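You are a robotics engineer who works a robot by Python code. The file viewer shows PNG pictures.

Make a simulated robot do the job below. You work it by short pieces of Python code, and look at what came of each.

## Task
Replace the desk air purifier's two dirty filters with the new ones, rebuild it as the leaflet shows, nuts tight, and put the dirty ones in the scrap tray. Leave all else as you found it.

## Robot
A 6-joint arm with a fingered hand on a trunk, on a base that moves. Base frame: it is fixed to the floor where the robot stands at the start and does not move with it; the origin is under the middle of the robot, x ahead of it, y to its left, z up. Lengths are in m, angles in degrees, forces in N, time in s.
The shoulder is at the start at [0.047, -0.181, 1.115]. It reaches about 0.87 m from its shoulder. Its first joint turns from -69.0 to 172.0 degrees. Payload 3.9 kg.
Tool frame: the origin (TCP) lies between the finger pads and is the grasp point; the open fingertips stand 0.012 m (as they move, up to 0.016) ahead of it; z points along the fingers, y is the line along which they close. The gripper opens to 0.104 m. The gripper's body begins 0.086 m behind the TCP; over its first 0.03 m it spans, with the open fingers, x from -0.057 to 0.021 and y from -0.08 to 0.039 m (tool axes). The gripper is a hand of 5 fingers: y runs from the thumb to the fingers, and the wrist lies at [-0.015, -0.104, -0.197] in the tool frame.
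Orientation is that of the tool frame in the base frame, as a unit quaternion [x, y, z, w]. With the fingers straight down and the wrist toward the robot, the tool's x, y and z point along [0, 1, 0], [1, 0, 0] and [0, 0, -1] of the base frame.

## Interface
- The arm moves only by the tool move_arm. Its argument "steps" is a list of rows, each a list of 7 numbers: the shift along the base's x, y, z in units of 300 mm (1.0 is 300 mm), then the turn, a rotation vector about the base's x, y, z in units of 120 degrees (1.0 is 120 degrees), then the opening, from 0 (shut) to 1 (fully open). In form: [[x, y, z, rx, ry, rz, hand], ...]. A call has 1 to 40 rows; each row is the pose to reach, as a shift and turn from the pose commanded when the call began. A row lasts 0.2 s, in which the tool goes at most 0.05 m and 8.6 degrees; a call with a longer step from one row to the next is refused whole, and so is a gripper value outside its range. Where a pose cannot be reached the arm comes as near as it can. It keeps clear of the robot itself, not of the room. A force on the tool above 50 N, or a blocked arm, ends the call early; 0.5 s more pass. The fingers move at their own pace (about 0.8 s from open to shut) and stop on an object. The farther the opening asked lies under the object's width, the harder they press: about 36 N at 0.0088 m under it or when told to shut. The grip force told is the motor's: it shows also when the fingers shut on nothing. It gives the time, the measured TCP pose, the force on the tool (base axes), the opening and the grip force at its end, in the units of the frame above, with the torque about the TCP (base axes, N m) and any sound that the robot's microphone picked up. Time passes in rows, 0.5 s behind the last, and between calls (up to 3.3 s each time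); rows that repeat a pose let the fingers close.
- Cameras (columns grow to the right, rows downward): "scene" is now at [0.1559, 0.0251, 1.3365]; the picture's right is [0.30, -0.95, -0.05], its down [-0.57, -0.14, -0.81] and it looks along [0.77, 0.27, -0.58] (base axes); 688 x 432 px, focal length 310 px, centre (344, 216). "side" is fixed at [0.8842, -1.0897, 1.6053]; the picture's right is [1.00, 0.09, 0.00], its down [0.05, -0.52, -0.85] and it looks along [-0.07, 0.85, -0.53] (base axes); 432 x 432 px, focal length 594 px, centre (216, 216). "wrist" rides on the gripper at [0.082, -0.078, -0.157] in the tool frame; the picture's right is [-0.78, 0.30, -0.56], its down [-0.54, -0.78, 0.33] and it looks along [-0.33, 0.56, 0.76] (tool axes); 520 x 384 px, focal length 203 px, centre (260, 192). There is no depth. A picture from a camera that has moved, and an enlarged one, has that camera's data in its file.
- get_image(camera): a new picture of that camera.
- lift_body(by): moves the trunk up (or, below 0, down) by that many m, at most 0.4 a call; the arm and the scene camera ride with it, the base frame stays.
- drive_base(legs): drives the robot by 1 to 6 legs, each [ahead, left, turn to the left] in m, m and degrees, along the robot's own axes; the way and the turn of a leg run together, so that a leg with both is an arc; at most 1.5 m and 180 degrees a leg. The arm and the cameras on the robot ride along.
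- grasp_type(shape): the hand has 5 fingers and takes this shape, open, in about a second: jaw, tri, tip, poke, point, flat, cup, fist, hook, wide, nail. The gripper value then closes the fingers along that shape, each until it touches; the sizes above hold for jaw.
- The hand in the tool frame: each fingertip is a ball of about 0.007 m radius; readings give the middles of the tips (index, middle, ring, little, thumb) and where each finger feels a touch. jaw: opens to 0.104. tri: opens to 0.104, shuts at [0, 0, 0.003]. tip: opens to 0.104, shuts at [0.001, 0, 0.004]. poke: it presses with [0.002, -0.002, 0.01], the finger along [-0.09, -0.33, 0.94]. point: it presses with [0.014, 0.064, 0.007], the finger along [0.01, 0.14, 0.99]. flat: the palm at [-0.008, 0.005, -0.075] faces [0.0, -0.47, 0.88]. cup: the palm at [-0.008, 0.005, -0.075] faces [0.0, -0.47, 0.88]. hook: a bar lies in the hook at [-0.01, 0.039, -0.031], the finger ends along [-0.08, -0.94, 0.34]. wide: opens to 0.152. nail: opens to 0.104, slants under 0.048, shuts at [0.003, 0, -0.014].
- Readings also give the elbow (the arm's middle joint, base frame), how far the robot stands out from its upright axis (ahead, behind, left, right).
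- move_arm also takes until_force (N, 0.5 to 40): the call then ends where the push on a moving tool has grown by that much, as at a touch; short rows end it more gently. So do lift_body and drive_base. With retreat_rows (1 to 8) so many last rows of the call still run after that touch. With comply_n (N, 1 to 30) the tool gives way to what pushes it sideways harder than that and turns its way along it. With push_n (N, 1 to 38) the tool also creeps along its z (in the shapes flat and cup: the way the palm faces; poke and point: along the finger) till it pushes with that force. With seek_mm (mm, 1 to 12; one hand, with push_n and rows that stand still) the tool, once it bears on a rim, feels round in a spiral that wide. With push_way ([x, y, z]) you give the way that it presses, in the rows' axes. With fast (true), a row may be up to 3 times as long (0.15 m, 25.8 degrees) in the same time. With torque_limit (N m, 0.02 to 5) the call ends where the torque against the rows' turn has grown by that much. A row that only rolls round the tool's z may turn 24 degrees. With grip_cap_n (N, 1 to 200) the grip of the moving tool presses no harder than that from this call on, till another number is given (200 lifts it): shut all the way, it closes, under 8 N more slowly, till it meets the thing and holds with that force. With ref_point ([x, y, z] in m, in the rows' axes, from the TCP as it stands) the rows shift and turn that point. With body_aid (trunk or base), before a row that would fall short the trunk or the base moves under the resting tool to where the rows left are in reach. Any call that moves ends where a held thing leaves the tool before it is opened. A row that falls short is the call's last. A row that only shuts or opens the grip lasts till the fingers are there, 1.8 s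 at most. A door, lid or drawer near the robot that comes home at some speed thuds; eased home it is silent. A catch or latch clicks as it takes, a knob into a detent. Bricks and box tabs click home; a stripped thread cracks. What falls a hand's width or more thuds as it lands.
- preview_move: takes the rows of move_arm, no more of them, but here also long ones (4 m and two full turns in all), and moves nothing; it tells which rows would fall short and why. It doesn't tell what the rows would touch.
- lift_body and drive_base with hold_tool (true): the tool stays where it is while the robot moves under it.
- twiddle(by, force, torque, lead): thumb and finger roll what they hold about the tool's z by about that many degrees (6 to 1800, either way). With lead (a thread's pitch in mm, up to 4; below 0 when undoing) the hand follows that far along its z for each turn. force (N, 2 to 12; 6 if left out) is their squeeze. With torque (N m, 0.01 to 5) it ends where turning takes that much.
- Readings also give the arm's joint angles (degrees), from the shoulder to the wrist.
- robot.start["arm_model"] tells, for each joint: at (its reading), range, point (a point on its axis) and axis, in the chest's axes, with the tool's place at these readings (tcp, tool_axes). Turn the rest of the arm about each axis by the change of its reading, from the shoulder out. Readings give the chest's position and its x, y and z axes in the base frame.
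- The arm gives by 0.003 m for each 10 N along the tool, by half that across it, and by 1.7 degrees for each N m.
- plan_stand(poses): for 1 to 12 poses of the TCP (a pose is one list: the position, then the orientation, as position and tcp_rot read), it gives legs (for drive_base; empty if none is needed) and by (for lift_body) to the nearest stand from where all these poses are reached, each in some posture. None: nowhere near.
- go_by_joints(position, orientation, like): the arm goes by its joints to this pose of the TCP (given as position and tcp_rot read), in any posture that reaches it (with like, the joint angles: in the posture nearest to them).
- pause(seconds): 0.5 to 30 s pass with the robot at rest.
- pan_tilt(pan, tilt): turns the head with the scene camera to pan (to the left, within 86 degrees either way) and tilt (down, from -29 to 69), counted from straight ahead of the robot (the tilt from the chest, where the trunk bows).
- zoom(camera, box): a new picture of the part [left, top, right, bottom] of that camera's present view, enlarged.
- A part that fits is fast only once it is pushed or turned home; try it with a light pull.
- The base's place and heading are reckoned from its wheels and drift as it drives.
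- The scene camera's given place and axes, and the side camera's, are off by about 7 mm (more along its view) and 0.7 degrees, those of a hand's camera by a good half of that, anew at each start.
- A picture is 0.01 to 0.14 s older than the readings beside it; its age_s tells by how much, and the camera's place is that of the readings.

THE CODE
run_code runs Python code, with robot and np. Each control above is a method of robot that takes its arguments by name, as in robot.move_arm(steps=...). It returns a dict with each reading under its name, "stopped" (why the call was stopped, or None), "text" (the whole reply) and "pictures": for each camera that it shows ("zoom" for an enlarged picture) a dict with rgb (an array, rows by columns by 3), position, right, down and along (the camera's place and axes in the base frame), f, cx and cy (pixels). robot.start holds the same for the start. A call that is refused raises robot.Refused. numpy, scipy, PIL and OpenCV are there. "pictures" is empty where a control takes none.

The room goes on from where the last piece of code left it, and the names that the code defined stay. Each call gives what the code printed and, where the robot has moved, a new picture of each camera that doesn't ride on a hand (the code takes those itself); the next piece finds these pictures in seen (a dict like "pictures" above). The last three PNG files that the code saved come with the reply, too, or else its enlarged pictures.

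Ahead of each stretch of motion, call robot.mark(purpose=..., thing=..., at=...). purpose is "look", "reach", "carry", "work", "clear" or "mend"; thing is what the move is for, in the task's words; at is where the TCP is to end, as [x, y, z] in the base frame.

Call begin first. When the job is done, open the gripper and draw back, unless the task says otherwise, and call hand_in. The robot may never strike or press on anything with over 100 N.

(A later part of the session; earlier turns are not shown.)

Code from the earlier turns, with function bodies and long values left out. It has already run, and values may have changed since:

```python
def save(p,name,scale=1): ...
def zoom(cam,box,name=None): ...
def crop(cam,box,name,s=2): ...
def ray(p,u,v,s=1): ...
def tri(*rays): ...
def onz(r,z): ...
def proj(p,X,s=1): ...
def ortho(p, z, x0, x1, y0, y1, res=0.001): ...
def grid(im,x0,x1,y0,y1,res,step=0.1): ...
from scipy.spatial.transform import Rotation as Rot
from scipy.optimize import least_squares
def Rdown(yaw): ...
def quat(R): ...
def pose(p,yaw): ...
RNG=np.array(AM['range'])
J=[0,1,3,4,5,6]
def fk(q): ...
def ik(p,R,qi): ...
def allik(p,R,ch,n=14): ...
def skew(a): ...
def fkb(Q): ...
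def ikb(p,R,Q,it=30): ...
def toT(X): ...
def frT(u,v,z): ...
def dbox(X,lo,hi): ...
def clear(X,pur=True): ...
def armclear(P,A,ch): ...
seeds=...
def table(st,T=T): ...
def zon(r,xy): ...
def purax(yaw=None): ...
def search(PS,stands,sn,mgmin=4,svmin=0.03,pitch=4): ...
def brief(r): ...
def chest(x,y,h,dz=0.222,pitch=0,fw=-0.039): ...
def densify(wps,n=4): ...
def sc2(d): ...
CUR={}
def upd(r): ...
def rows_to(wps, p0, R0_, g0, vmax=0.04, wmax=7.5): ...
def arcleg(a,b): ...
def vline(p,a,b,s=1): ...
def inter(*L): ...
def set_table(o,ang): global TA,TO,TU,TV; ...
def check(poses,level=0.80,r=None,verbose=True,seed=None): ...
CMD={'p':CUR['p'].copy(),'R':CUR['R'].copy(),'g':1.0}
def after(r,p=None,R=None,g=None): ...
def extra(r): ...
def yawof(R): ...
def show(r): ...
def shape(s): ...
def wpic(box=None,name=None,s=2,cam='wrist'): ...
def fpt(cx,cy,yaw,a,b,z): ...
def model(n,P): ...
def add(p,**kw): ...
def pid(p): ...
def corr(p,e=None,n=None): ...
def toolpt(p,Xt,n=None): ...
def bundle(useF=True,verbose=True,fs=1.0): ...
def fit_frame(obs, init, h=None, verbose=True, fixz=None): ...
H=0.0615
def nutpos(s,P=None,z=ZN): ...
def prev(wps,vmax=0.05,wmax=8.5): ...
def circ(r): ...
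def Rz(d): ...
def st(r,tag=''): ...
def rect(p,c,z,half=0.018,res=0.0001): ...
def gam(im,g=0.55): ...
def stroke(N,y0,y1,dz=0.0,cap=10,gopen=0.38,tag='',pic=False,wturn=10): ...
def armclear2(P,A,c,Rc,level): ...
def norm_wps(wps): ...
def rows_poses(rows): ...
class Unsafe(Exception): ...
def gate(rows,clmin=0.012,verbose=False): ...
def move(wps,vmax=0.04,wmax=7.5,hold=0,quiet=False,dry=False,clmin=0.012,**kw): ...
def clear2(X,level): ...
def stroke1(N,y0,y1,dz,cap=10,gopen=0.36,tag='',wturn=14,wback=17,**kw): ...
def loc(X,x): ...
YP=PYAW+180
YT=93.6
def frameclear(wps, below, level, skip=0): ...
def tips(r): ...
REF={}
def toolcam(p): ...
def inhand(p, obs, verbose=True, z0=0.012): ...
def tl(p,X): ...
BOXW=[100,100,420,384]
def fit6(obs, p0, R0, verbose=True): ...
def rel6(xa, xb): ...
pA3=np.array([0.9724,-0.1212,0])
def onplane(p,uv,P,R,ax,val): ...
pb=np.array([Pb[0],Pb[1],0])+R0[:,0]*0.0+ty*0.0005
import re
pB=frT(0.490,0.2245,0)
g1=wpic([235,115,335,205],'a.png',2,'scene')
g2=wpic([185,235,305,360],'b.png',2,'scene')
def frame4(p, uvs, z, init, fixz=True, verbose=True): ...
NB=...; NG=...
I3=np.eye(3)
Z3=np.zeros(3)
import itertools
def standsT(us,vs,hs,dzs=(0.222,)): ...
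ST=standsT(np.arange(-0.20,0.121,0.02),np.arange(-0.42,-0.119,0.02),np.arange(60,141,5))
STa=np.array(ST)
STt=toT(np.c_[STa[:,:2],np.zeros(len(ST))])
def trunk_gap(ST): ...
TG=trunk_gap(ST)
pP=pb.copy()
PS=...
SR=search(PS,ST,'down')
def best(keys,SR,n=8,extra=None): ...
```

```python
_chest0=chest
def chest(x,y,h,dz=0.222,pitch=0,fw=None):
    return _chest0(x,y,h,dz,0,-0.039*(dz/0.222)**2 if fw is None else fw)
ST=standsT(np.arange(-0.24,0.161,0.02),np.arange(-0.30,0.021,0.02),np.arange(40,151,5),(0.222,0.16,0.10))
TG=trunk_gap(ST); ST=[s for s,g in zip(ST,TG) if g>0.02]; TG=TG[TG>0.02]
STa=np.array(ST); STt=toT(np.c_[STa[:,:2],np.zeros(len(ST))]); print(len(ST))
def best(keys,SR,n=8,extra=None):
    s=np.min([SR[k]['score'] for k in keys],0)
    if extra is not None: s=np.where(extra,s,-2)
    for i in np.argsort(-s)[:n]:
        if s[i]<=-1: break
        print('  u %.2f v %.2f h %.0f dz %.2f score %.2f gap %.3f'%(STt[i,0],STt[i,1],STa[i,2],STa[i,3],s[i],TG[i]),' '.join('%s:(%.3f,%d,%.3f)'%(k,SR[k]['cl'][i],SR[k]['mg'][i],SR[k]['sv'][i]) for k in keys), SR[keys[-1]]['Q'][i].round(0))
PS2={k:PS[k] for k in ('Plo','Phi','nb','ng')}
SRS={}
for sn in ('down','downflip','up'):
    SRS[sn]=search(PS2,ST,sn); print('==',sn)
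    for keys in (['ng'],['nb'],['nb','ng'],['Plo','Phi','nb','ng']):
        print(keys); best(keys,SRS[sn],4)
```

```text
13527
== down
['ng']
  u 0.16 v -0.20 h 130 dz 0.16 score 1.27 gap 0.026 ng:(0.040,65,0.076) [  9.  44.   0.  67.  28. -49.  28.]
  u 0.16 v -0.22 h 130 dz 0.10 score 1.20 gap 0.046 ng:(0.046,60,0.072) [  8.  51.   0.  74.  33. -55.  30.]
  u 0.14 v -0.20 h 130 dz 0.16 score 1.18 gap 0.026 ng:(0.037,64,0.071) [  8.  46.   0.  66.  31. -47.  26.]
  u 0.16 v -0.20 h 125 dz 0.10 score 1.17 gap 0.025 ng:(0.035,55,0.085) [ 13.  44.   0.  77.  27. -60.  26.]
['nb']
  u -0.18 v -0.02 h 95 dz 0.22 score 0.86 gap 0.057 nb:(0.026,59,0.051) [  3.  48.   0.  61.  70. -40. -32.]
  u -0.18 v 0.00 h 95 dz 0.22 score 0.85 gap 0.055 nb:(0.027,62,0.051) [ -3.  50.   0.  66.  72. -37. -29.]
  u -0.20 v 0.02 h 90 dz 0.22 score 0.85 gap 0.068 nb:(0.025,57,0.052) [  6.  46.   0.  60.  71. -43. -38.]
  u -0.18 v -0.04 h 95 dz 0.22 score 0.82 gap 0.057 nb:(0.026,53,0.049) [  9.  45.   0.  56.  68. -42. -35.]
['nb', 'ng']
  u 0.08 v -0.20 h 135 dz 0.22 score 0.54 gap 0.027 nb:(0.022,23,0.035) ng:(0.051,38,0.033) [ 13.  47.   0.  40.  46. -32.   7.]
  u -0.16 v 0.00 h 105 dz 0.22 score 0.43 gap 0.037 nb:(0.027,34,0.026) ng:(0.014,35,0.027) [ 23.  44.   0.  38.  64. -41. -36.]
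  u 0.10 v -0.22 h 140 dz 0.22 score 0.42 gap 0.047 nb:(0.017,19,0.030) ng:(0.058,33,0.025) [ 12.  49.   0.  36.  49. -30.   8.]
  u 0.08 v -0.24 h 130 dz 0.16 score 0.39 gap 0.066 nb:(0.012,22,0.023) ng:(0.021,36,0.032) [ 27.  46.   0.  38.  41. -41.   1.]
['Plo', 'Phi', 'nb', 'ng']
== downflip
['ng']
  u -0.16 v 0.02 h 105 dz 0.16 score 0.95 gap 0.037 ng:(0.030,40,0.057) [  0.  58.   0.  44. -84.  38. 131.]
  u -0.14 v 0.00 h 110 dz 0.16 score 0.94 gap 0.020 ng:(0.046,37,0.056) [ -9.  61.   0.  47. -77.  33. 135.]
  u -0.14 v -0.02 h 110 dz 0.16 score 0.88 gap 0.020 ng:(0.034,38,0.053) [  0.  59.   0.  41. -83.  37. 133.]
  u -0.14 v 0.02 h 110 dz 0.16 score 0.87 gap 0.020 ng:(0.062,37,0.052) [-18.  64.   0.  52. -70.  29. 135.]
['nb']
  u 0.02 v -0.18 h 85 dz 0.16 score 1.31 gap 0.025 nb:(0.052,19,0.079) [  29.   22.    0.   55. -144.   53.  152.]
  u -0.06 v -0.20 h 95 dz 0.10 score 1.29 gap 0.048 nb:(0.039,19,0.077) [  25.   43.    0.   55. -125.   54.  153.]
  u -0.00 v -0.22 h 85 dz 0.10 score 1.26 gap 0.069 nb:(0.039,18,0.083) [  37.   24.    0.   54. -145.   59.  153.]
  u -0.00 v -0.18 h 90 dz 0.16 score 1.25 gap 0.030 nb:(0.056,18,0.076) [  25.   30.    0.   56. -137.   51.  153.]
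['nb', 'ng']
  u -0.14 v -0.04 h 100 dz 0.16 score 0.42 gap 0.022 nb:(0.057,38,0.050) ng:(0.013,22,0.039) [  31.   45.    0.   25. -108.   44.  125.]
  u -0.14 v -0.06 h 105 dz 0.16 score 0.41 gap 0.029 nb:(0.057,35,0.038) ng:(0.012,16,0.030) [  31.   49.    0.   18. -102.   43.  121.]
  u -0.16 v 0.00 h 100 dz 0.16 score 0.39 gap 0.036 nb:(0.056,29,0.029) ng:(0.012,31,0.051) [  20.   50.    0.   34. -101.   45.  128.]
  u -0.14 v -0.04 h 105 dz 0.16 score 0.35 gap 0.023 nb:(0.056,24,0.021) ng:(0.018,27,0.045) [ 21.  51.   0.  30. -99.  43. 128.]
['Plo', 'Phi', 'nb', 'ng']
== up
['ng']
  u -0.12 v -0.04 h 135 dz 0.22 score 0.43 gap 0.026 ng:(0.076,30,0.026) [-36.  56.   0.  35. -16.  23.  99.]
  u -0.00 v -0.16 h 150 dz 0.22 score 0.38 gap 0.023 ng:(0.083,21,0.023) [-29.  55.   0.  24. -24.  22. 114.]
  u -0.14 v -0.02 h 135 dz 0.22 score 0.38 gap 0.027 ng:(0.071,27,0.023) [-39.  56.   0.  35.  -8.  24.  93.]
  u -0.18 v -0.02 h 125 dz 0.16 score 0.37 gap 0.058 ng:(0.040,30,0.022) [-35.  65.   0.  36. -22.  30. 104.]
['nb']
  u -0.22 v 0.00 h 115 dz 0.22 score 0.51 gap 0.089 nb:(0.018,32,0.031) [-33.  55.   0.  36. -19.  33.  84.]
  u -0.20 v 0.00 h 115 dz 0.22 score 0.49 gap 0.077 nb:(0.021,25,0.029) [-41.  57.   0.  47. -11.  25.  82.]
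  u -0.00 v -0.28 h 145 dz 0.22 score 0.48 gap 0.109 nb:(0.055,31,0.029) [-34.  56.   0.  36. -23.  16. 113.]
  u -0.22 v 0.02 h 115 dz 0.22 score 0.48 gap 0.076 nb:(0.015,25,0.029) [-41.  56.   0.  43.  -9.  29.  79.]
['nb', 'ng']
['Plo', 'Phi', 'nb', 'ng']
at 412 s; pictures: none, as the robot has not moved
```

```python
def mapS(st_,p,R):
    c1,R1=chest(*st_); rr=CUR['r']; c0=np.array(rr['chest position']); Rc0=np.array(rr['chest axes']).T
    U,_,Vt=np.linalg.svd(Rc0); Rc0=U@Vt
    M=Rc0@R1.T; return c0+M@(np.array(p)-c1), M@(Rdown(R) if np.isscalar(R) else R)
def prevS(st_,wps,pre=()):
    W=[(np.array(p,float),Rdown(R) if np.isscalar(R) else R,0.5) for p,R in pre]+[mapS(st_,p,R)+(0.5,) for p,R in wps]
    rows=rows_to(W,CMD['p'],CMD['R'],0.5,9,999)
    t=robot.preview_move(steps=rows)['text']; return ' | '.join(l for l in t.split('\n') if not l.startswith('fingertips'))
def sT(u,v,h,dz=0.222): p=frT(u,v,0); return (p[0],p[1],h,dz)
def checkS(st_,wps,level,seed=None,verbose=True,step=0.03):
    c1,R1=chest(*st_); rr={'chest position':c1,'chest axes':R1.T,'joint angles':seeds['down'] if seed is None else seed}
    W=[(np.array(p,float),Rdown(R) if np.isscalar(R) else R) for p,R in wps]
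    Q,*_=ikb((R1.T@(W[0][0]-c1))[None],(R1.T@W[0][1])[None],np.array(rr['joint angles'],float)[None]); rr['joint angles']=Q[0]
    P=[W[0]]
    for (pa,Ra),(pb_,Rb_) in zip(W[:-1],W[1:]):
        rv=Rot.from_matrix(Rb_@Ra.T).as_rotvec(); n=int(max(1,np.ceil(np.linalg.norm(pb_-pa)/step),np.ceil(np.degrees(np.linalg.norm(rv))/8)))
        P+=[(pa+(pb_-pa)*s,Rot.from_rotvec(rv*s).as_matrix()@Ra) for s in np.arange(1,n+1)/n]
    return check(P,level,r=rr,verbose=verbose)
PRE=[(frT(0.491,0.23,0.92),YT),(frT(0.41,0.19,0.995),122),(pP+[0,0,1.0],YP)]
print(chest(0.5691,-0.5729,96.7)[0],CUR['r']['chest position'])
for stt in [(0.065,-0.334,96.7),(0.065,-0.334,110),(0.065,-0.334,120),(0.0,-0.334,96.7),(0.0,-0.334,105),(-0.04,-0.334,96.7),(0.0,-0.36,110),(-0.06,-0.30,96.7)]:
    for nm,(cu,cv,cy) in {'C1':(0.10,0.06,93.6),'C4':(0.11,0.05,125),'C3':(0.12,0.045,160)}.items():
        wp=[(pP+[0,0,1.01],YP),(frT(0.25,0.04,1.0),YP),(frT(0.15,0.03,0.92),(YP+cy)/2),(frT(cu,cv,0.86),cy),(frT(cu,cv,0.805),cy)]
        e=checkS(sT(*stt),wp,0.841,verbose=False)
        print(stt,nm,np.round(e,3),prevS(sT(*stt),wp,PRE)[:150])
```

```text
[ 0.5783 -0.6     1.342 ] [0.5773, -0.5982, 1.3443]
(0.065, -0.334, 96.7) C1 [0.145 0.079 0.    0.06 ] would fall short: row 6, 7, 8 (row 6: the arm would meet the robot's body; short by 0.066 m and 17.0 degrees; no clear posture reaches the last pose f
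(0.065, -0.334, 96.7) C4 [0.036 0.087 0.    0.06 ] would fall short: row 6, 7, 8 (row 6: the arm would meet the robot's body; short by 0.055 m and 8.0 degrees; the last pose is in reach with the trunk 
(0.065, -0.334, 96.7) C3 [0.    0.039 9.459 0.06 ] would fall short: row 6, 7, 8 (row 6: the arm would meet the robot's body; short by 0.038 m and 0.0 degrees; another posture of the arm reaches the la
(0.065, -0.334, 110) C1 [ 0.065 -0.062  0.     0.   ] would fall short: row 5, 6, 7, 8 (row 5: the arm can't take that pose from this posture; short by 0.089 m and 0.0 degrees; no clear posture reaches th
(0.065, -0.334, 110) C4 [ 0.065 -0.064  5.398  0.   ] would fall short: row 5, 6, 7, 8 (row 5: the arm can't take that pose from this posture; short by 0.089 m and 0.0 degrees; another posture of the arm 
(0.065, -0.334, 110) C3 [ 0.065 -0.063  6.031  0.   ] would fall short: row 5 (row 5: the arm can't take that pose from this posture; short by 0.089 m and 0.0 degrees; another posture of the arm reaches t
(0.065, -0.334, 120) C1 [ 0.214 -0.044  0.     0.   ] would fall short: row 4, 5, 6, 7, 8 (row 4: the arm can't take that pose from this posture; short by 0.081 m and 9.0 degrees; no clear posture reaches
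(0.065, -0.334, 120) C4 [ 0.215 -0.044  0.     0.   ] would fall short: row 4, 5, 6, 7, 8 (row 4: the arm can't take that pose from this posture; short by 0.081 m and 9.0 degrees; the last pose is in reac
(0.065, -0.334, 120) C3 [ 0.519 -0.001  0.     0.   ] would fall short: row 4, 5, 6 (row 4: the arm can't take that pose from this posture; short by 0.081 m and 9.0 degrees; another posture of the arm rea
(0.0, -0.334, 96.7) C1 [0.03  0.061 0.    0.049] would fall short: row 6, 7, 8 (row 6: the arm would meet the robot's body; short by 0.011 m and 3.0 degrees; no clear posture reaches the last pose fr
(0.0, -0.334, 96.7) C4 [ 0.     0.061 10.555  0.049] would fall short: row 7, 8 (row 7: the arm would meet the robot's body; short by 0.062 m and 15.0 degrees; another posture of the arm reaches the last
(0.0, -0.334, 96.7) C3 [ 0.     0.039 17.086  0.049] would fall short: row 8 (row 8: the arm would meet the robot's body; short by 0.055 m and 0.0 degrees; another posture of the arm reaches the last pos
(0.0, -0.334, 105) C1 [ 0.397 -0.003  0.     0.002] would fall short: row 5, 6, 7, 8 (row 5: the arm can't take that pose from this posture; short by 0.063 m and 0.0 degrees; no clear posture reaches th
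(0.0, -0.334, 105) C4 [ 0.326 -0.003  0.     0.003] would fall short: row 5, 6, 7, 8 (row 5: the arm can't take that pose from this posture; short by 0.063 m and 0.0 degrees; another posture of the arm 
(0.0, -0.334, 105) C3 [ 0.247 -0.003  0.     0.001] would fall short: row 5, 6 (row 5: the arm can't take that pose from this posture; short by 0.063 m and 0.0 degrees; another posture of the arm reache
(-0.04, -0.334, 96.7) C1 [0.    0.061 5.02  0.037] would fall short: row 7, 8 (row 7: the arm would meet the robot's body; short by 0.062 m and 25.0 degrees; the last pose is in reach with the trunk mo
(-0.04, -0.334, 96.7) C4 [ 0.     0.061 16.546  0.037] would fall short: row 7, 8 (row 7: the arm would meet the robot's body; short by 0.017 m and 4.0 degrees; another posture of the arm reaches the last 
(-0.04, -0.334, 96.7) C3 [ 0.     0.039 19.827  0.037] every row is in reach
(0.0, -0.36, 110) C1 [0.345 0.006 0.    0.002] would fall short: row 5, 6, 7, 8 (row 5: the arm can't take that pose from this posture; short by 0.095 m and 0.0 degrees; the last pose is in reach w
(0.0, -0.36, 110) C4 [0.291 0.006 0.    0.002] would fall short: row 5, 6 (row 5: the arm can't take that pose from this posture; short by 0.095 m and 0.0 degrees; another posture of the arm reache
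(0.0, -0.36, 110) C3 [0.23  0.006 0.    0.002] would fall short: row 5, 6, 7, 8 (row 5: the arm can't take that pose from this posture; short by 0.095 m and 0.0 degrees; another posture of the arm 
(-0.06, -0.3, 96.7) C1 [0.073 0.047 7.521 0.   ] would fall short: row 5, 6, 7, 8 (row 5: the arm can't take that pose from this posture; short by 0.028 m and 0.0 degrees; the last pose is in reach w
(-0.06, -0.3, 96.7) C4 [0.261 0.04  0.    0.   ] would fall short: row 5, 6, 7, 8 (row 5: the arm can't take that pose from this posture; short by 0.028 m and 0.0 degrees; another posture of the arm 
(-0.06, -0.3, 96.7) C3 [0.233 0.042 0.    0.   ] would fall short: row 5, 7, 8 (row 5: the arm can't take that pose from this posture; short by 0.028 m and 0.0 degrees; another posture of the arm rea
at 412 s; pictures: scene, side
```

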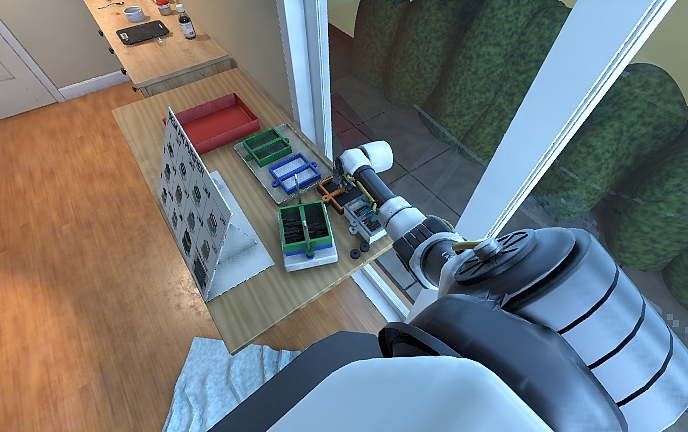

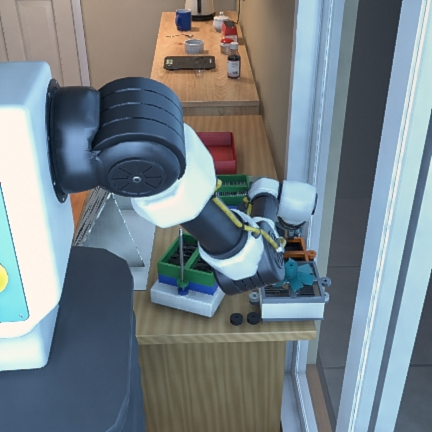

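```python
rr=CUR['r']; c0=np.array(rr['chest position']); Rc0=np.array(rr['chest axes']).T
rs=np.random.RandomState(1); BL=[]
start=(pP+[0,0,0.93],Rdown(YP))
for k in range(40):
    tgt=frT(rs.uniform(0.0,0.18),rs.uniform(-0.03,0.25),rs.uniform(0.78,0.98)); yw=rs.uniform(100,185)
    W=[(np.array(p,float),Rdown(R),0.5) for p,R in PRE]+[(start[0],start[1],0.5)]
    n=30
    for s in np.arange(1,n+1)/n: W.append((start[0]+(tgt-start[0])*s,Rdown(YP+(yw-YP)*s),0.5))
    rows=rows_to(W,CMD['p'],CMD['R'],0.5,9,999)
    t=robot.preview_move(steps=rows)['text']
    m=re.search(r"\(row (\d+): the arm would meet the robot's body",t)
    if not m: continue
    i=int(m.group(1))-1
    q=np.array([[16,23,0,95,55,-91,-54.]])
    for p,R,_ in W[3:i+1]: q,err,P,A,sv=ikb((Rc0.T@(p-c0))[None],(Rc0.T@R)[None],q,it=12)
    BL.append((q[0],P[0],A[0])); print(q[0].round(0),'el',P[0,3].round(3),'P4',P[0,4].round(3),'w',P[0,5].round(3),'%.4f'%err[0])
```

```text
[ 13. -10.   0.  83.  12. -66. -39.] el [ 0.139 -0.118 -0.309] P4 [ 0.238 -0.111 -0.329] w [ 0.447 -0.163 -0.331] 0.0000
[  0.  -4.   0. 112.  24. -87. -46.] el [ 0.071 -0.158 -0.329] P4 [ 0.172 -0.158 -0.32 ] w [ 0.373 -0.218 -0.268] 0.0000
[ 13. -10.   0.  96.  22. -90. -57.] el [ 0.14  -0.122 -0.31 ] P4 [ 0.242 -0.119 -0.306] w [ 0.446 -0.175 -0.269] 0.0000
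[  6. -10.   0.  97.  11. -73. -36.] el [ 0.105 -0.122 -0.319] P4 [ 0.206 -0.119 -0.325] w [ 0.41  -0.181 -0.297] 0.0000
[ 17. -10.   0.  72.  -4. -53.  -9.] el [ 0.164 -0.123 -0.301] P4 [ 0.26  -0.113 -0.332] w [ 0.469 -0.164 -0.34 ] 0.0000
[ 21. -11.   0.  75.  15. -70. -46.] el [ 0.182 -0.115 -0.291] P4 [ 0.282 -0.105 -0.309] w [ 0.492 -0.15  -0.311] 0.0000
[  6.  -7.   0. 111.  12. -86. -31.] el [ 0.104 -0.138 -0.322] P4 [ 0.204 -0.139 -0.303] w [ 0.393 -0.207 -0.227] 0.0000
[ 10. -12.   0. 112.  13. -95. -40.] el [ 0.126 -0.107 -0.311] P4 [ 0.224 -0.109 -0.284] w [ 0.407 -0.182 -0.198] 0.0000
[  2.  -3.   0. 105.  29. -88. -58.] el [ 0.078 -0.159 -0.328] P4 [ 0.18  -0.159 -0.328] w [ 0.386 -0.215 -0.299] 0.0000
[  3.  -6.   0. 113.  16. -86. -35.] el [ 0.085 -0.144 -0.326] P4 [ 0.185 -0.146 -0.31 ] w [ 0.378 -0.211 -0.24 ] 0.0000
[  1.  -4.   0. 117.  29. -99. -53.] el [ 0.077 -0.158 -0.328] P4 [ 0.176 -0.159 -0.308] w [ 0.371 -0.216 -0.238] 0.0000
[  9. -10.   0. 110.  17. -94. -45.] el [ 0.12  -0.12  -0.315] P4 [ 0.219 -0.121 -0.295] w [ 0.411 -0.188 -0.222] 0.0000
[ 13. -11.   0. 104.  18. -93. -48.] el [ 0.141 -0.116 -0.308] P4 [ 0.241 -0.115 -0.291] w [ 0.437 -0.178 -0.226] 0.0000
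[  9. -12.   0. 114.   1. -88. -21.] el [ 0.121 -0.112 -0.313] P4 [ 0.219 -0.114 -0.286] w [ 0.395 -0.19  -0.188] 0.0000
[ 15. -11.   0.  93.  10. -78. -35.] el [ 0.152 -0.115 -0.304] P4 [ 0.254 -0.111 -0.302] w [ 0.456 -0.17  -0.258] 0.0000
[ 11. -11.   0. 107.   9. -87. -32.] el [ 0.13  -0.118 -0.312] P4 [ 0.23  -0.118 -0.293] w [ 0.419 -0.187 -0.216] 0.0000
[  8. -11.   0. 102.  10. -79. -36.] el [ 0.114 -0.115 -0.316] P4 [ 0.215 -0.113 -0.311] w [ 0.415 -0.179 -0.264] 0.0000
[ 12. -10.   0. 110.  15. -95. -40.] el [ 0.136 -0.121 -0.311] P4 [ 0.234 -0.122 -0.284] w [ 0.419 -0.19  -0.199] 0.0000
[ 24. -12.   0.  64.  -2. -52. -14.] el [ 0.2   -0.111 -0.281] P4 [ 0.295 -0.097 -0.313] w [ 0.505 -0.139 -0.328] 0.0000
[ 21. -11.   0.  91.   2. -76. -20.] el [ 0.181 -0.116 -0.292] P4 [ 0.282 -0.111 -0.285] w [ 0.479 -0.171 -0.222] 0.0000
[  0.  -2.   0. 111.  25. -85. -44.] el [ 0.07  -0.168 -0.329] P4 [ 0.171 -0.169 -0.322] w [ 0.373 -0.226 -0.273] 0.0000
[  11.  -11.    0.  105.   27. -106.  -67.] el [ 0.132 -0.118 -0.312] P4 [ 0.232 -0.117 -0.295] w [ 0.431 -0.177 -0.238] 0.0000
[ -2.  -2.   0. 125.  22. -94. -35.] el [ 0.057 -0.169 -0.33 ] P4 [ 0.154 -0.17  -0.302] w [ 0.34 -0.23 -0.21] 0.0000
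[ -3.  -0.   0. 111.  22. -79. -37.] el [ 0.053 -0.176 -0.33 ] P4 [ 0.154 -0.176 -0.328] w [ 0.357 -0.233 -0.285] 0.0000
[  3.  -6.   0. 108.  26. -94. -58.] el [ 0.088 -0.141 -0.325] P4 [ 0.189 -0.141 -0.317] w [ 0.391 -0.201 -0.272] 0.0000
[  0.  -0.   0. 106.  36. -96. -71.] el [ 0.069 -0.176 -0.329] P4 [ 0.17  -0.176 -0.33 ] w [ 0.378 -0.226 -0.306] 0.0000
[  2.  -3.   0. 107.  31. -92. -60.] el [ 0.081 -0.164 -0.328] P4 [ 0.182 -0.164 -0.323] w [ 0.387 -0.218 -0.285] 0.0000
[  22.  -11.    0.  101.   25. -107.  -58.] el [ 0.186 -0.114 -0.289] P4 [ 0.283 -0.112 -0.262] w [ 0.475 -0.169 -0.184] 0.0000
at 412 s; pictures: scene, side
```

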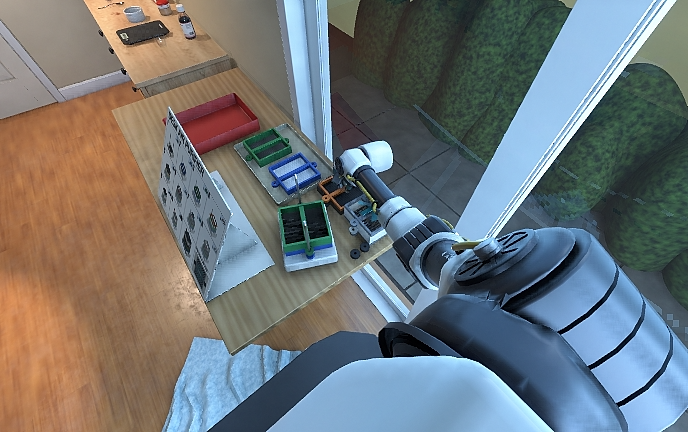

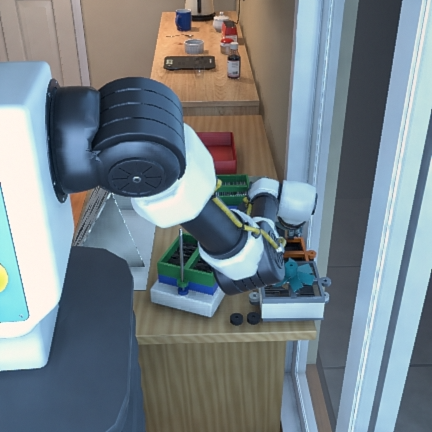

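```python
def dense(wps,step=0.035,wstep=10):
    W=[(np.array(p,float),Rdown(R) if np.isscalar(R) else R) for p,R in wps]; P=[W[0]]
    for (pa,Ra),(pb_,Rb_) in zip(W[:-1],W[1:]):
        rv=Rot.from_matrix(Rb_@Ra.T).as_rotvec(); n=int(max(1,np.ceil(np.linalg.norm(pb_-pa)/step),np.ceil(np.degrees(np.linalg.norm(rv))/wstep)))
        P+=[(pa+(pb_-pa)*s,Rot.from_rotvec(rv*s).as_matrix()@Ra) for s in np.arange(1,n+1)/n]
    return P
def pathsearch(wps,stands,level,seed=None):
    L=[chest(*s) for s in stands]; c=np.array([l[0] for l in L]); Rc=np.array([l[1] for l in L]); n=len(L)
    Q=np.tile(np.array(seeds['down'] if seed is None else seed,float),(n,1))
    o=dict(err=np.zeros(n),cl=np.full(n,9.),mg=np.full(n,99.),sv=np.full(n,9.),sc=np.full(n,99.))
    for i,(p,Rt) in enumerate(dense(wps)):
        Q,err,P,A,sv=ikb(np.einsum('nji,nj->ni',Rc,p-c),Rc.transpose(0,2,1)@Rt,Q,it=30 if i==0 else 11)
        if i==0: o['Q0']=Q.copy(); err=np.where(Q[:,5]<0,err,1)
        cl,el,w5=armclear2(P,A,c,Rc,level); mg=np.minimum(Q-RNG[:,0],RNG[:,1]-Q)[:,J].min(1)
        sc=Q[:,1]-np.clip(-Q[:,0]*1.2-1,-10,6)
        o['err']=np.maximum(o['err'],err)
        for k,v in (('cl',cl),('mg',mg),('sv',sv),('sc',sc)): o[k]=np.minimum(o[k],v)
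    o['Q']=Q
    o['score']=np.where(o['err']<1e-3,np.min([o['cl']/0.03,o['mg']/15,o['sv']/0.06,o['sc']/6],0),-1)
    return o
def top(os_,stands,n=5,gap=None):
    s=np.min([o['score'] for o in os_],0); A_=np.array(stands); T_=toT(np.c_[A_[:,:2],np.zeros(len(A_))])
    for i in np.argsort(-s)[:n]:
        if s[i]<=-1: break
        print('  u %.2f v %.2f h %.0f dz %.2f score %.2f'%(T_[i,0],T_[i,1],A_[i,2],A_[i,3],s[i]),' '.join('(cl %.3f mg %d sv %.3f sc %d)'%(o['cl'][i],o['mg'][i],o['sv'][i],o['sc'][i]) for o in os_),os_[-1]['Q'][i].round(0))
SS=standsT(np.arange(-0.20,0.101,0.03),np.arange(-0.46,-0.169,0.03),np.arange(60,126,5))
g_=trunk_gap(SS); SS=[s for s,g in zip(SS,g_) if g>0.025]; print(len(SS))
OC={}
for cy,cu,cv in ((140,0.115,0.04),(160,0.125,0.04),(183,0.135,0.042)):
    wp=[(pP+[0,0,0.838],YP),(pP+[0,0,1.012],YP),(frT(0.22,0.05,1.012),YP),(frT(0.16,0.035,0.99),(YP+cy)/2),(frT(cu,cv,0.86),cy),(frT(cu,cv,0.803),cy)]
    OC[cy]=pathsearch(wp,SS,0.841); print(cy); top([OC[cy]],SS,6)
```

```text
1500
140
  u 0.10 v -0.46 h 115 dz 0.22 score 1.11 (cl 0.037 mg 23 sv 0.067 sc 8) [  4.   2.   0.  92.  19. -63. -28.]
  u 0.10 v -0.46 h 110 dz 0.22 score 0.99 (cl 0.049 mg 17 sv 0.059 sc 6) [  8.  -3.   0.  88.  16. -64. -34.]
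  u 0.07 v -0.46 h 115 dz 0.22 score 0.97 (cl 0.034 mg 22 sv 0.058 sc 10) [  2.   6.   0.  93.  23. -62. -28.]
  u 0.04 v -0.43 h 110 dz 0.22 score 0.94 (cl 0.049 mg 19 sv 0.058 sc 5) [ -0.   5.   0.  97.  24. -65. -33.]
  u 0.07 v -0.46 h 110 dz 0.22 score 0.85 (cl 0.049 mg 20 sv 0.051 sc 9) [  7.   1.   0.  90.  21. -64. -33.]
  u 0.04 v -0.43 h 105 dz 0.22 score 0.83 (cl 0.049 mg 18 sv 0.056 sc 4) [  4.  -1.   0.  93.  22. -67. -38.]
160
  u 0.10 v -0.46 h 115 dz 0.22 score 1.11 (cl 0.037 mg 22 sv 0.067 sc 17) [  8.   8.   0.  88.  35. -71. -48.]
  u 0.07 v -0.43 h 110 dz 0.22 score 1.11 (cl 0.039 mg 19 sv 0.067 sc 13) [  5.   6.   0.  92.  35. -74. -52.]
  u 0.04 v -0.40 h 105 dz 0.22 score 1.08 (cl 0.039 mg 16 sv 0.065 sc 9) [  3.   5.   0.  95.  35. -77. -56.]
  u 0.01 v -0.37 h 100 dz 0.22 score 0.99 (cl 0.039 mg 14 sv 0.064 sc 6) [  1.   4.   0.  98.  36. -80. -60.]
  u 0.10 v -0.46 h 110 dz 0.22 score 0.99 (cl 0.039 mg 15 sv 0.059 sc 12) [ 12.   2.   0.  84.  32. -73. -53.]
  u 0.07 v -0.46 h 115 dz 0.22 score 0.97 (cl 0.034 mg 25 sv 0.058 sc 21) [  6.  13.   0.  90.  40. -70. -49.]
183
  u -0.20 v -0.19 h 75 dz 0.22 score 0.02 (cl 0.001 mg 3 sv 0.029 sc 23) [   4.   17.    0.   92.   54. -106. -100.]
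  u -0.17 v -0.22 h 75 dz 0.22 score 0.02 (cl 0.001 mg 0 sv 0.033 sc 20) [   8.   11.    0.   90.   48. -107. -100.]
  u -0.17 v -0.19 h 75 dz 0.22 score 0.02 (cl 0.001 mg 3 sv 0.055 sc 17) [   2.   13.    0.   96.   51. -106.  -99.]
  u -0.14 v -0.19 h 75 dz 0.22 score 0.02 (cl 0.001 mg 0 sv 0.056 sc 10) [   1.    9.    0.   99.   46. -107.  -98.]
  u -0.20 v -0.22 h 80 dz 0.22 score 0.02 (cl 0.001 mg 6 sv 0.015 sc 27) [   4.   21.    0.   91.   58. -102.  -97.]
  u -0.14 v -0.28 h 80 dz 0.22 score 0.02 (cl 0.001 mg 1 sv 0.010 sc 18) [  12.    8.    0.   85.   45. -104.  -97.]
at 412 s; pictures: none, as the robot has not moved
```

```python
SS2=standsT(np.arange(-0.26,0.161,0.03),np.arange(-0.55,-0.169,0.03),np.arange(60,141,5))
g_=trunk_gap(SS2); SS2=[s for s,g in zip(SS2,g_) if g>0.025]; print(len(SS2))
wp=[(pP+[0,0,0.838],YP),(pP+[0,0,1.012],YP),(frT(0.22,0.05,1.012),YP-10),(frT(0.15,0.03,0.99),130),(frT(0.11,0.04,0.90),100),(frT(0.10,0.06,0.86),93),(frT(0.10,0.06,0.803),93)]
OC[93]=pathsearch(wp,SS2,0.841); top([OC[93]],SS2,8)
SS3=standsT(np.arange(-0.10,0.221,0.02),np.arange(-0.34,-0.159,0.02),np.arange(75,146,5),(0.222,0.16))
g_=trunk_gap(SS3); SS3=[s for s,g in zip(SS3,g_) if g>0.03]; print(len(SS3))
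nbp=np.r_[NB[:2],0]; ngp=np.r_[NG[:2],0]
ONB=pathsearch([(nbp+[0,0,0.90],94),(nbp+[0,0,0.80],94)],SS3,0.82); print('nb'); top([ONB],SS3,6)
ONG=pathsearch([(ngp+[0,0,0.88],94),(ngp+[0,0,0.81],94)],SS3,0.841); print('ng'); top([ONG],SS3,6)
print('both'); top([ONB,ONG],SS3,6)
OP=pathsearch([(pP+[0,0,1.005],YP),(pP+[0,0,0.836],YP)],SS3,0.82); print('nb+P'); top([ONB,OP],SS3,6)
```

```text
3237
  u 0.10 v -0.49 h 120 dz 0.22 score 0.51 (cl 0.015 mg 17 sv 0.053 sc 4) [  9.  -4.   0.  79. -24. -56.  34.]
  u 0.07 v -0.49 h 115 dz 0.22 score 0.51 (cl 0.049 mg 16 sv 0.030 sc 3) [ 10.  -5.   0.  78. -22. -54.  29.]
  u 0.13 v -0.52 h 120 dz 0.22 score 0.46 (cl 0.049 mg 16 sv 0.027 sc 3) [ 16.  -6.   0.  69. -26. -53.  37.]
  u 0.07 v -0.49 h 120 dz 0.22 score 0.36 (cl 0.011 mg 20 sv 0.038 sc 6) [  6.  -1.   0.  82. -20. -56.  33.]
  u 0.01 v -0.46 h 110 dz 0.22 score 0.24 (cl 0.049 mg 18 sv 0.021 sc 1) [  5.  -4.   0.  85. -17. -55.  21.]
  u 0.16 v -0.52 h 125 dz 0.22 score 0.19 (cl 0.006 mg 18 sv 0.049 sc 5) [ 16.  -4.   0.  69. -28. -55.  42.]
  u 0.13 v -0.49 h 120 dz 0.22 score 0.16 (cl 0.019 mg 13 sv 0.060 sc 0) [ 11.  -8.   0.  75. -28. -55.  36.]
  u 0.10 v -0.52 h 120 dz 0.22 score 0.12 (cl 0.049 mg 20 sv 0.007 sc 7) [ 14.  -2.   0.  72. -22. -54.  35.]
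4010
nb
  u -0.10 v -0.18 h 110 dz 0.22 score 0.63 (cl 0.019 mg 46 sv 0.040 sc 55) [ 12.  45.   0.  48.  60. -37. -22.]
  u -0.04 v -0.18 h 90 dz 0.22 score 0.60 (cl 0.019 mg 33 sv 0.036 sc 28) [ 39.  19.   0.  35.  33. -42. -29.]
  u -0.10 v -0.18 h 105 dz 0.22 score 0.59 (cl 0.021 mg 39 sv 0.035 sc 49) [ 23.  39.   0.  41.  55. -40. -29.]
  u -0.10 v -0.18 h 115 dz 0.22 score 0.58 (cl 0.019 mg 42 sv 0.035 sc 49) [  1.  51.   0.  53.  67. -32. -16.]
  u -0.08 v -0.20 h 110 dz 0.22 score 0.57 (cl 0.017 mg 43 sv 0.040 sc 52) [ 17.  42.   0.  46.  55. -38. -21.]
  u -0.06 v -0.22 h 110 dz 0.22 score 0.56 (cl 0.017 mg 40 sv 0.037 sc 49) [ 22.  39.   0.  42.  51. -38. -21.]
ng
  u 0.22 v -0.24 h 135 dz 0.16 score 1.10 (cl 0.033 mg 55 sv 0.069 sc 51) [ 17.  41.   0.  58.  24. -48.  27.]
  u 0.20 v -0.24 h 135 dz 0.16 score 1.09 (cl 0.037 mg 55 sv 0.065 sc 53) [ 16.  44.   0.  57.  27. -47.  26.]
  u 0.22 v -0.22 h 130 dz 0.16 score 1.09 (cl 0.033 mg 53 sv 0.080 sc 45) [ 20.  36.   0.  61.  19. -51.  25.]
  u 0.18 v -0.24 h 135 dz 0.16 score 1.02 (cl 0.034 mg 54 sv 0.061 sc 55) [ 14.  45.   0.  56.  30. -45.  24.]
  u 0.20 v -0.22 h 130 dz 0.16 score 1.01 (cl 0.030 mg 54 sv 0.077 sc 47) [ 18.  38.   0.  61.  22. -50.  24.]
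  u 0.22 v -0.26 h 140 dz 0.16 score 0.95 (cl 0.030 mg 51 sv 0.057 sc 56) [ 14.  47.   0.  53.  30. -44.  28.]
both
  u 0.22 v -0.24 h 115 dz 0.16 score -0.03 (cl -0.001 mg 37 sv 0.102 sc 30) (cl 0.030 mg 10 sv 0.002 sc 25) [ 57.  16.   0.  13.   5. -34.   7.]
  u 0.22 v -0.22 h 115 dz 0.16 score -0.05 (cl -0.001 mg 36 sv 0.095 sc 27) (cl 0.007 mg 37 sv 0.055 sc 26) [ 42.  17.   0.  39.   6. -46.  11.]
  u 0.20 v -0.22 h 115 dz 0.16 score -0.05 (cl -0.002 mg 37 sv 0.090 sc 28) (cl 0.005 mg 37 sv 0.053 sc 28) [ 42.  18.   0.  39.   8. -46.   9.]
  u 0.18 v -0.22 h 115 dz 0.16 score -0.06 (cl -0.002 mg 37 sv 0.085 sc 30) (cl 0.005 mg 36 sv 0.050 sc 30) [ 42.  20.   0.  38.  11. -46.   7.]
  u 0.12 v -0.20 h 110 dz 0.16 score -0.12 (cl -0.004 mg 38 sv 0.081 sc 32) (cl 0.004 mg 35 sv 0.047 sc 30) [ 43.  21.   0.  38.  16. -46.  -1.]
  u 0.14 v -0.20 h 110 dz 0.16 score -0.12 (cl -0.004 mg 37 sv 0.086 sc 30) (cl 0.000 mg 37 sv 0.052 sc 28) [ 42.  19.   0.  40.  13. -47.   2.]
nb+P
  u 0.04 v -0.22 h 90 dz 0.22 score 0.54 (cl 0.016 mg 28 sv 0.034 sc 19) (cl 0.049 mg 20 sv 0.068 sc 23) [  2.  21.   0. 100.  55. -86. -65.]
  u -0.04 v -0.18 h 90 dz 0.22 score 0.54 (cl 0.019 mg 33 sv 0.036 sc 28) (cl 0.031 mg 23 sv 0.032 sc 32) [ -5.  37.   0.  99.  72. -77. -68.]
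  u -0.00 v -0.20 h 90 dz 0.22 score 0.54 (cl 0.016 mg 32 sv 0.039 sc 24) (cl 0.041 mg 21 sv 0.054 sc 28) [ -1.  29.   0. 100.  63. -82. -66.]
  u -0.00 v -0.18 h 85 dz 0.22 score 0.51 (cl 0.015 mg 33 sv 0.044 sc 20) (cl 0.049 mg 21 sv 0.064 sc 25) [  1.  23.   0. 100.  59. -87. -69.]
  u 0.04 v -0.20 h 85 dz 0.22 score 0.51 (cl 0.015 mg 28 sv 0.040 sc 15) (cl 0.049 mg 11 sv 0.072 sc 20) [  3.  15.   0. 100.  51. -90. -68.]
  u -0.06 v -0.20 h 80 dz 0.16 score 0.46 (cl 0.015 mg 27 sv 0.027 sc 20) (cl 0.049 mg 11 sv 0.072 sc 37) [ 10.  28.   0.  99.  65. -96. -68.]
at 412 s; pictures: none, as the robot has not moved
```

```python
def curstand():
    x,y,h=CUR['r']['robot x, y, heading']; return (x,y,h,CUR['r']['chest position'][2]-1.122)
def holdsim(a,b,p,R,level,n=12,seed=None,verbose=True):
    leg=arcleg(a,b); th=np.radians(leg[2]); q=np.array(CUR['r']['joint angles'] if seed is None else seed,float); worst=[0,9,99,9,99]
    x,y,h=a[:3]; R=Rdown(R) if np.isscalar(R) else R
    for i in range(n+1):
        s=i/n; dz=a[3]+(b[3]-a[3])*s; c1,R1=chest(x,y,h,dz)
        Q,err,P,A,sv=ikb((R1.T@(p-c1))[None],(R1.T@R)[None],q[None],it=14); q=Q[0]
        cl,el,w5=armclear2(P,A,c1[None],R1[None],level); mg=np.minimum(Q-RNG[:,0],RNG[:,1]-Q)[:,J].min(); sc=q[1]-np.clip(-q[0]*1.2-1,-10,6)
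        worst=[max(worst[0],err[0]),min(worst[1],cl[0]),min(worst[2],mg),min(worst[3],sv[0]),min(worst[4],sc)]
        if verbose: print(toT(np.array([x,y,0]))[:2].round(3),round(h,1),q.round(0),'el',toT(el[0]).round(2),'err %.3f cl %.3f mg %d sv %.3f sc %d gap %.3f'%(err[0],cl[0],mg,sv[0],sc,trunk_gap([(x,y,h,dz)])[0]))
        hm=np.radians(h)+th/n/2; x+=(leg[0]*np.cos(hm)-leg[1]*np.sin(hm))/n; y+=(leg[0]*np.sin(hm)+leg[1]*np.cos(hm))/n; h+=leg[2]/n
    return worst
S1=curstand(); SC=sT(0.07,-0.43,110)
print(arcleg(S1,SC)); print(holdsim(S1,SC,pP+[0,0,0.995],YP,0.871,n=4,seed=[20,27,0,104,60,-98,-45]))
wpC=[(pP+[0,0,0.838],YP),(pP+[0,0,1.012],YP),(frT(0.22,0.05,1.012),YP),(frT(0.15,0.035,0.99),YP),(frT(0.115,0.042,0.87),YP),(frT(0.115,0.048,0.803),YP)]
print(checkS(SC,wpC,0.841,verbose=False), prevS(SC,wpC,PRE))
pc_=CMD['p'].copy()
robot.mark(purpose='clear',thing='orange gasket',at=[float(v) for v in pc_+[0,0,0.05]])
r=move([(pc_,CMD['R'],0.28)],quiet=True); tips(r)
robot.mark(purpose='reach',thing='dirty green filter',at=[pP[0],pP[1],0.867])
W=[(pc_+[0,0,0.04],YT),(frT(0.475,0.22,0.93),97),(frT(0.41,0.19,0.995),122),(pP+[0,0,0.995],YP)]
r=move(W,vmax=0.04,wmax=7.5)
L0=wpic([235,115,395,275],'a.png',2,'scene'); L0b=wpic([185,200,345,360],'b.png',2,'scene'); REF['green_hover']=wpic(BOXW,'c.png',2)
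```

```text
[-0.09605885349751787, 0.011391720207678488, 13.299999999999997]
[ 0.065 -0.334] 96.7 [ 21.  27.   0. 103.  61. -98. -45.] el [ 0.39 -0.17  1.08] err 0.000 cl 0.100 mg 16 sv 0.096 sc 36 gap 0.179
[ 0.064 -0.358] 100.0 [ 21.  31.   0. 100.  63. -95. -45.] el [ 0.4  -0.18  1.09] err 0.000 cl 0.090 mg 19 sv 0.094 sc 40 gap 0.199
[ 0.065 -0.382] 103.4 [ 22.  34.   0.  97.  65. -92. -45.] el [ 0.41 -0.18  1.1 ] err 0.000 cl 0.083 mg 22 sv 0.091 sc 44 gap 0.219
[ 0.067 -0.406] 106.7 [ 22.  38.   0.  93.  67. -90. -45.] el [ 0.41 -0.19  1.11] err 0.000 cl 0.077 mg 25 sv 0.087 sc 47 gap 0.240
[ 0.07 -0.43] 110.0 [ 23.  41.   0.  89.  69. -87. -46.] el [ 0.42 -0.19  1.13] err 0.000 cl 0.073 mg 27 sv 0.083 sc 51 gap 0.261
[np.float64(3.9190637494464213e-16), np.float64(0.07265251333498965), np.float64(16.53179013887241), np.float64(0.0828312184794602), np.float64(36.68959728836205)]
(np.float64(5.402014031623773e-16), np.float64(0.038440053602039115), np.float64(17.465261486543312), np.float64(0.06652907161366385)) every row is in reach
   tips [[0.0084, 0.0207, 0.0032], [-0.0089, 0.0219, 0.0042], [-0.0246, -0.0055, -0.0569], [0.0001, -0.0228, 0.0025]] [] F [0.33, -0.03, -0.05] w 0.0295 gf 0.0 p [0.959  0.0095 0.8102]
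t 417.0 p [ 0.7769 -0.0788  0.9957] yaw 160.5 z-axis [-0.005 -0.003 -1.   ] F [-0.9, -0.1, -0.5] T [0.01, -0.01, 0.02] w 0.0294 gf 0.0 q [19.9, 27.7, 0.0, 104.6, 61.5, -98.3, -44.5]
    fingertips: [[0.0084, 0.0207, 0.0032], [-0.0089, 0.0219, 0.0042], [-0.0252, -0.0072, -0.0557], [-0.0359, -0.0083, -0.0621], [0.0001, -0.0228, 0.0025]]
    joints allow a turn about the tool's z of: [110.0, -30.0]
at 417 s; pictures: scene, side, a.png, b.png, c.png
```

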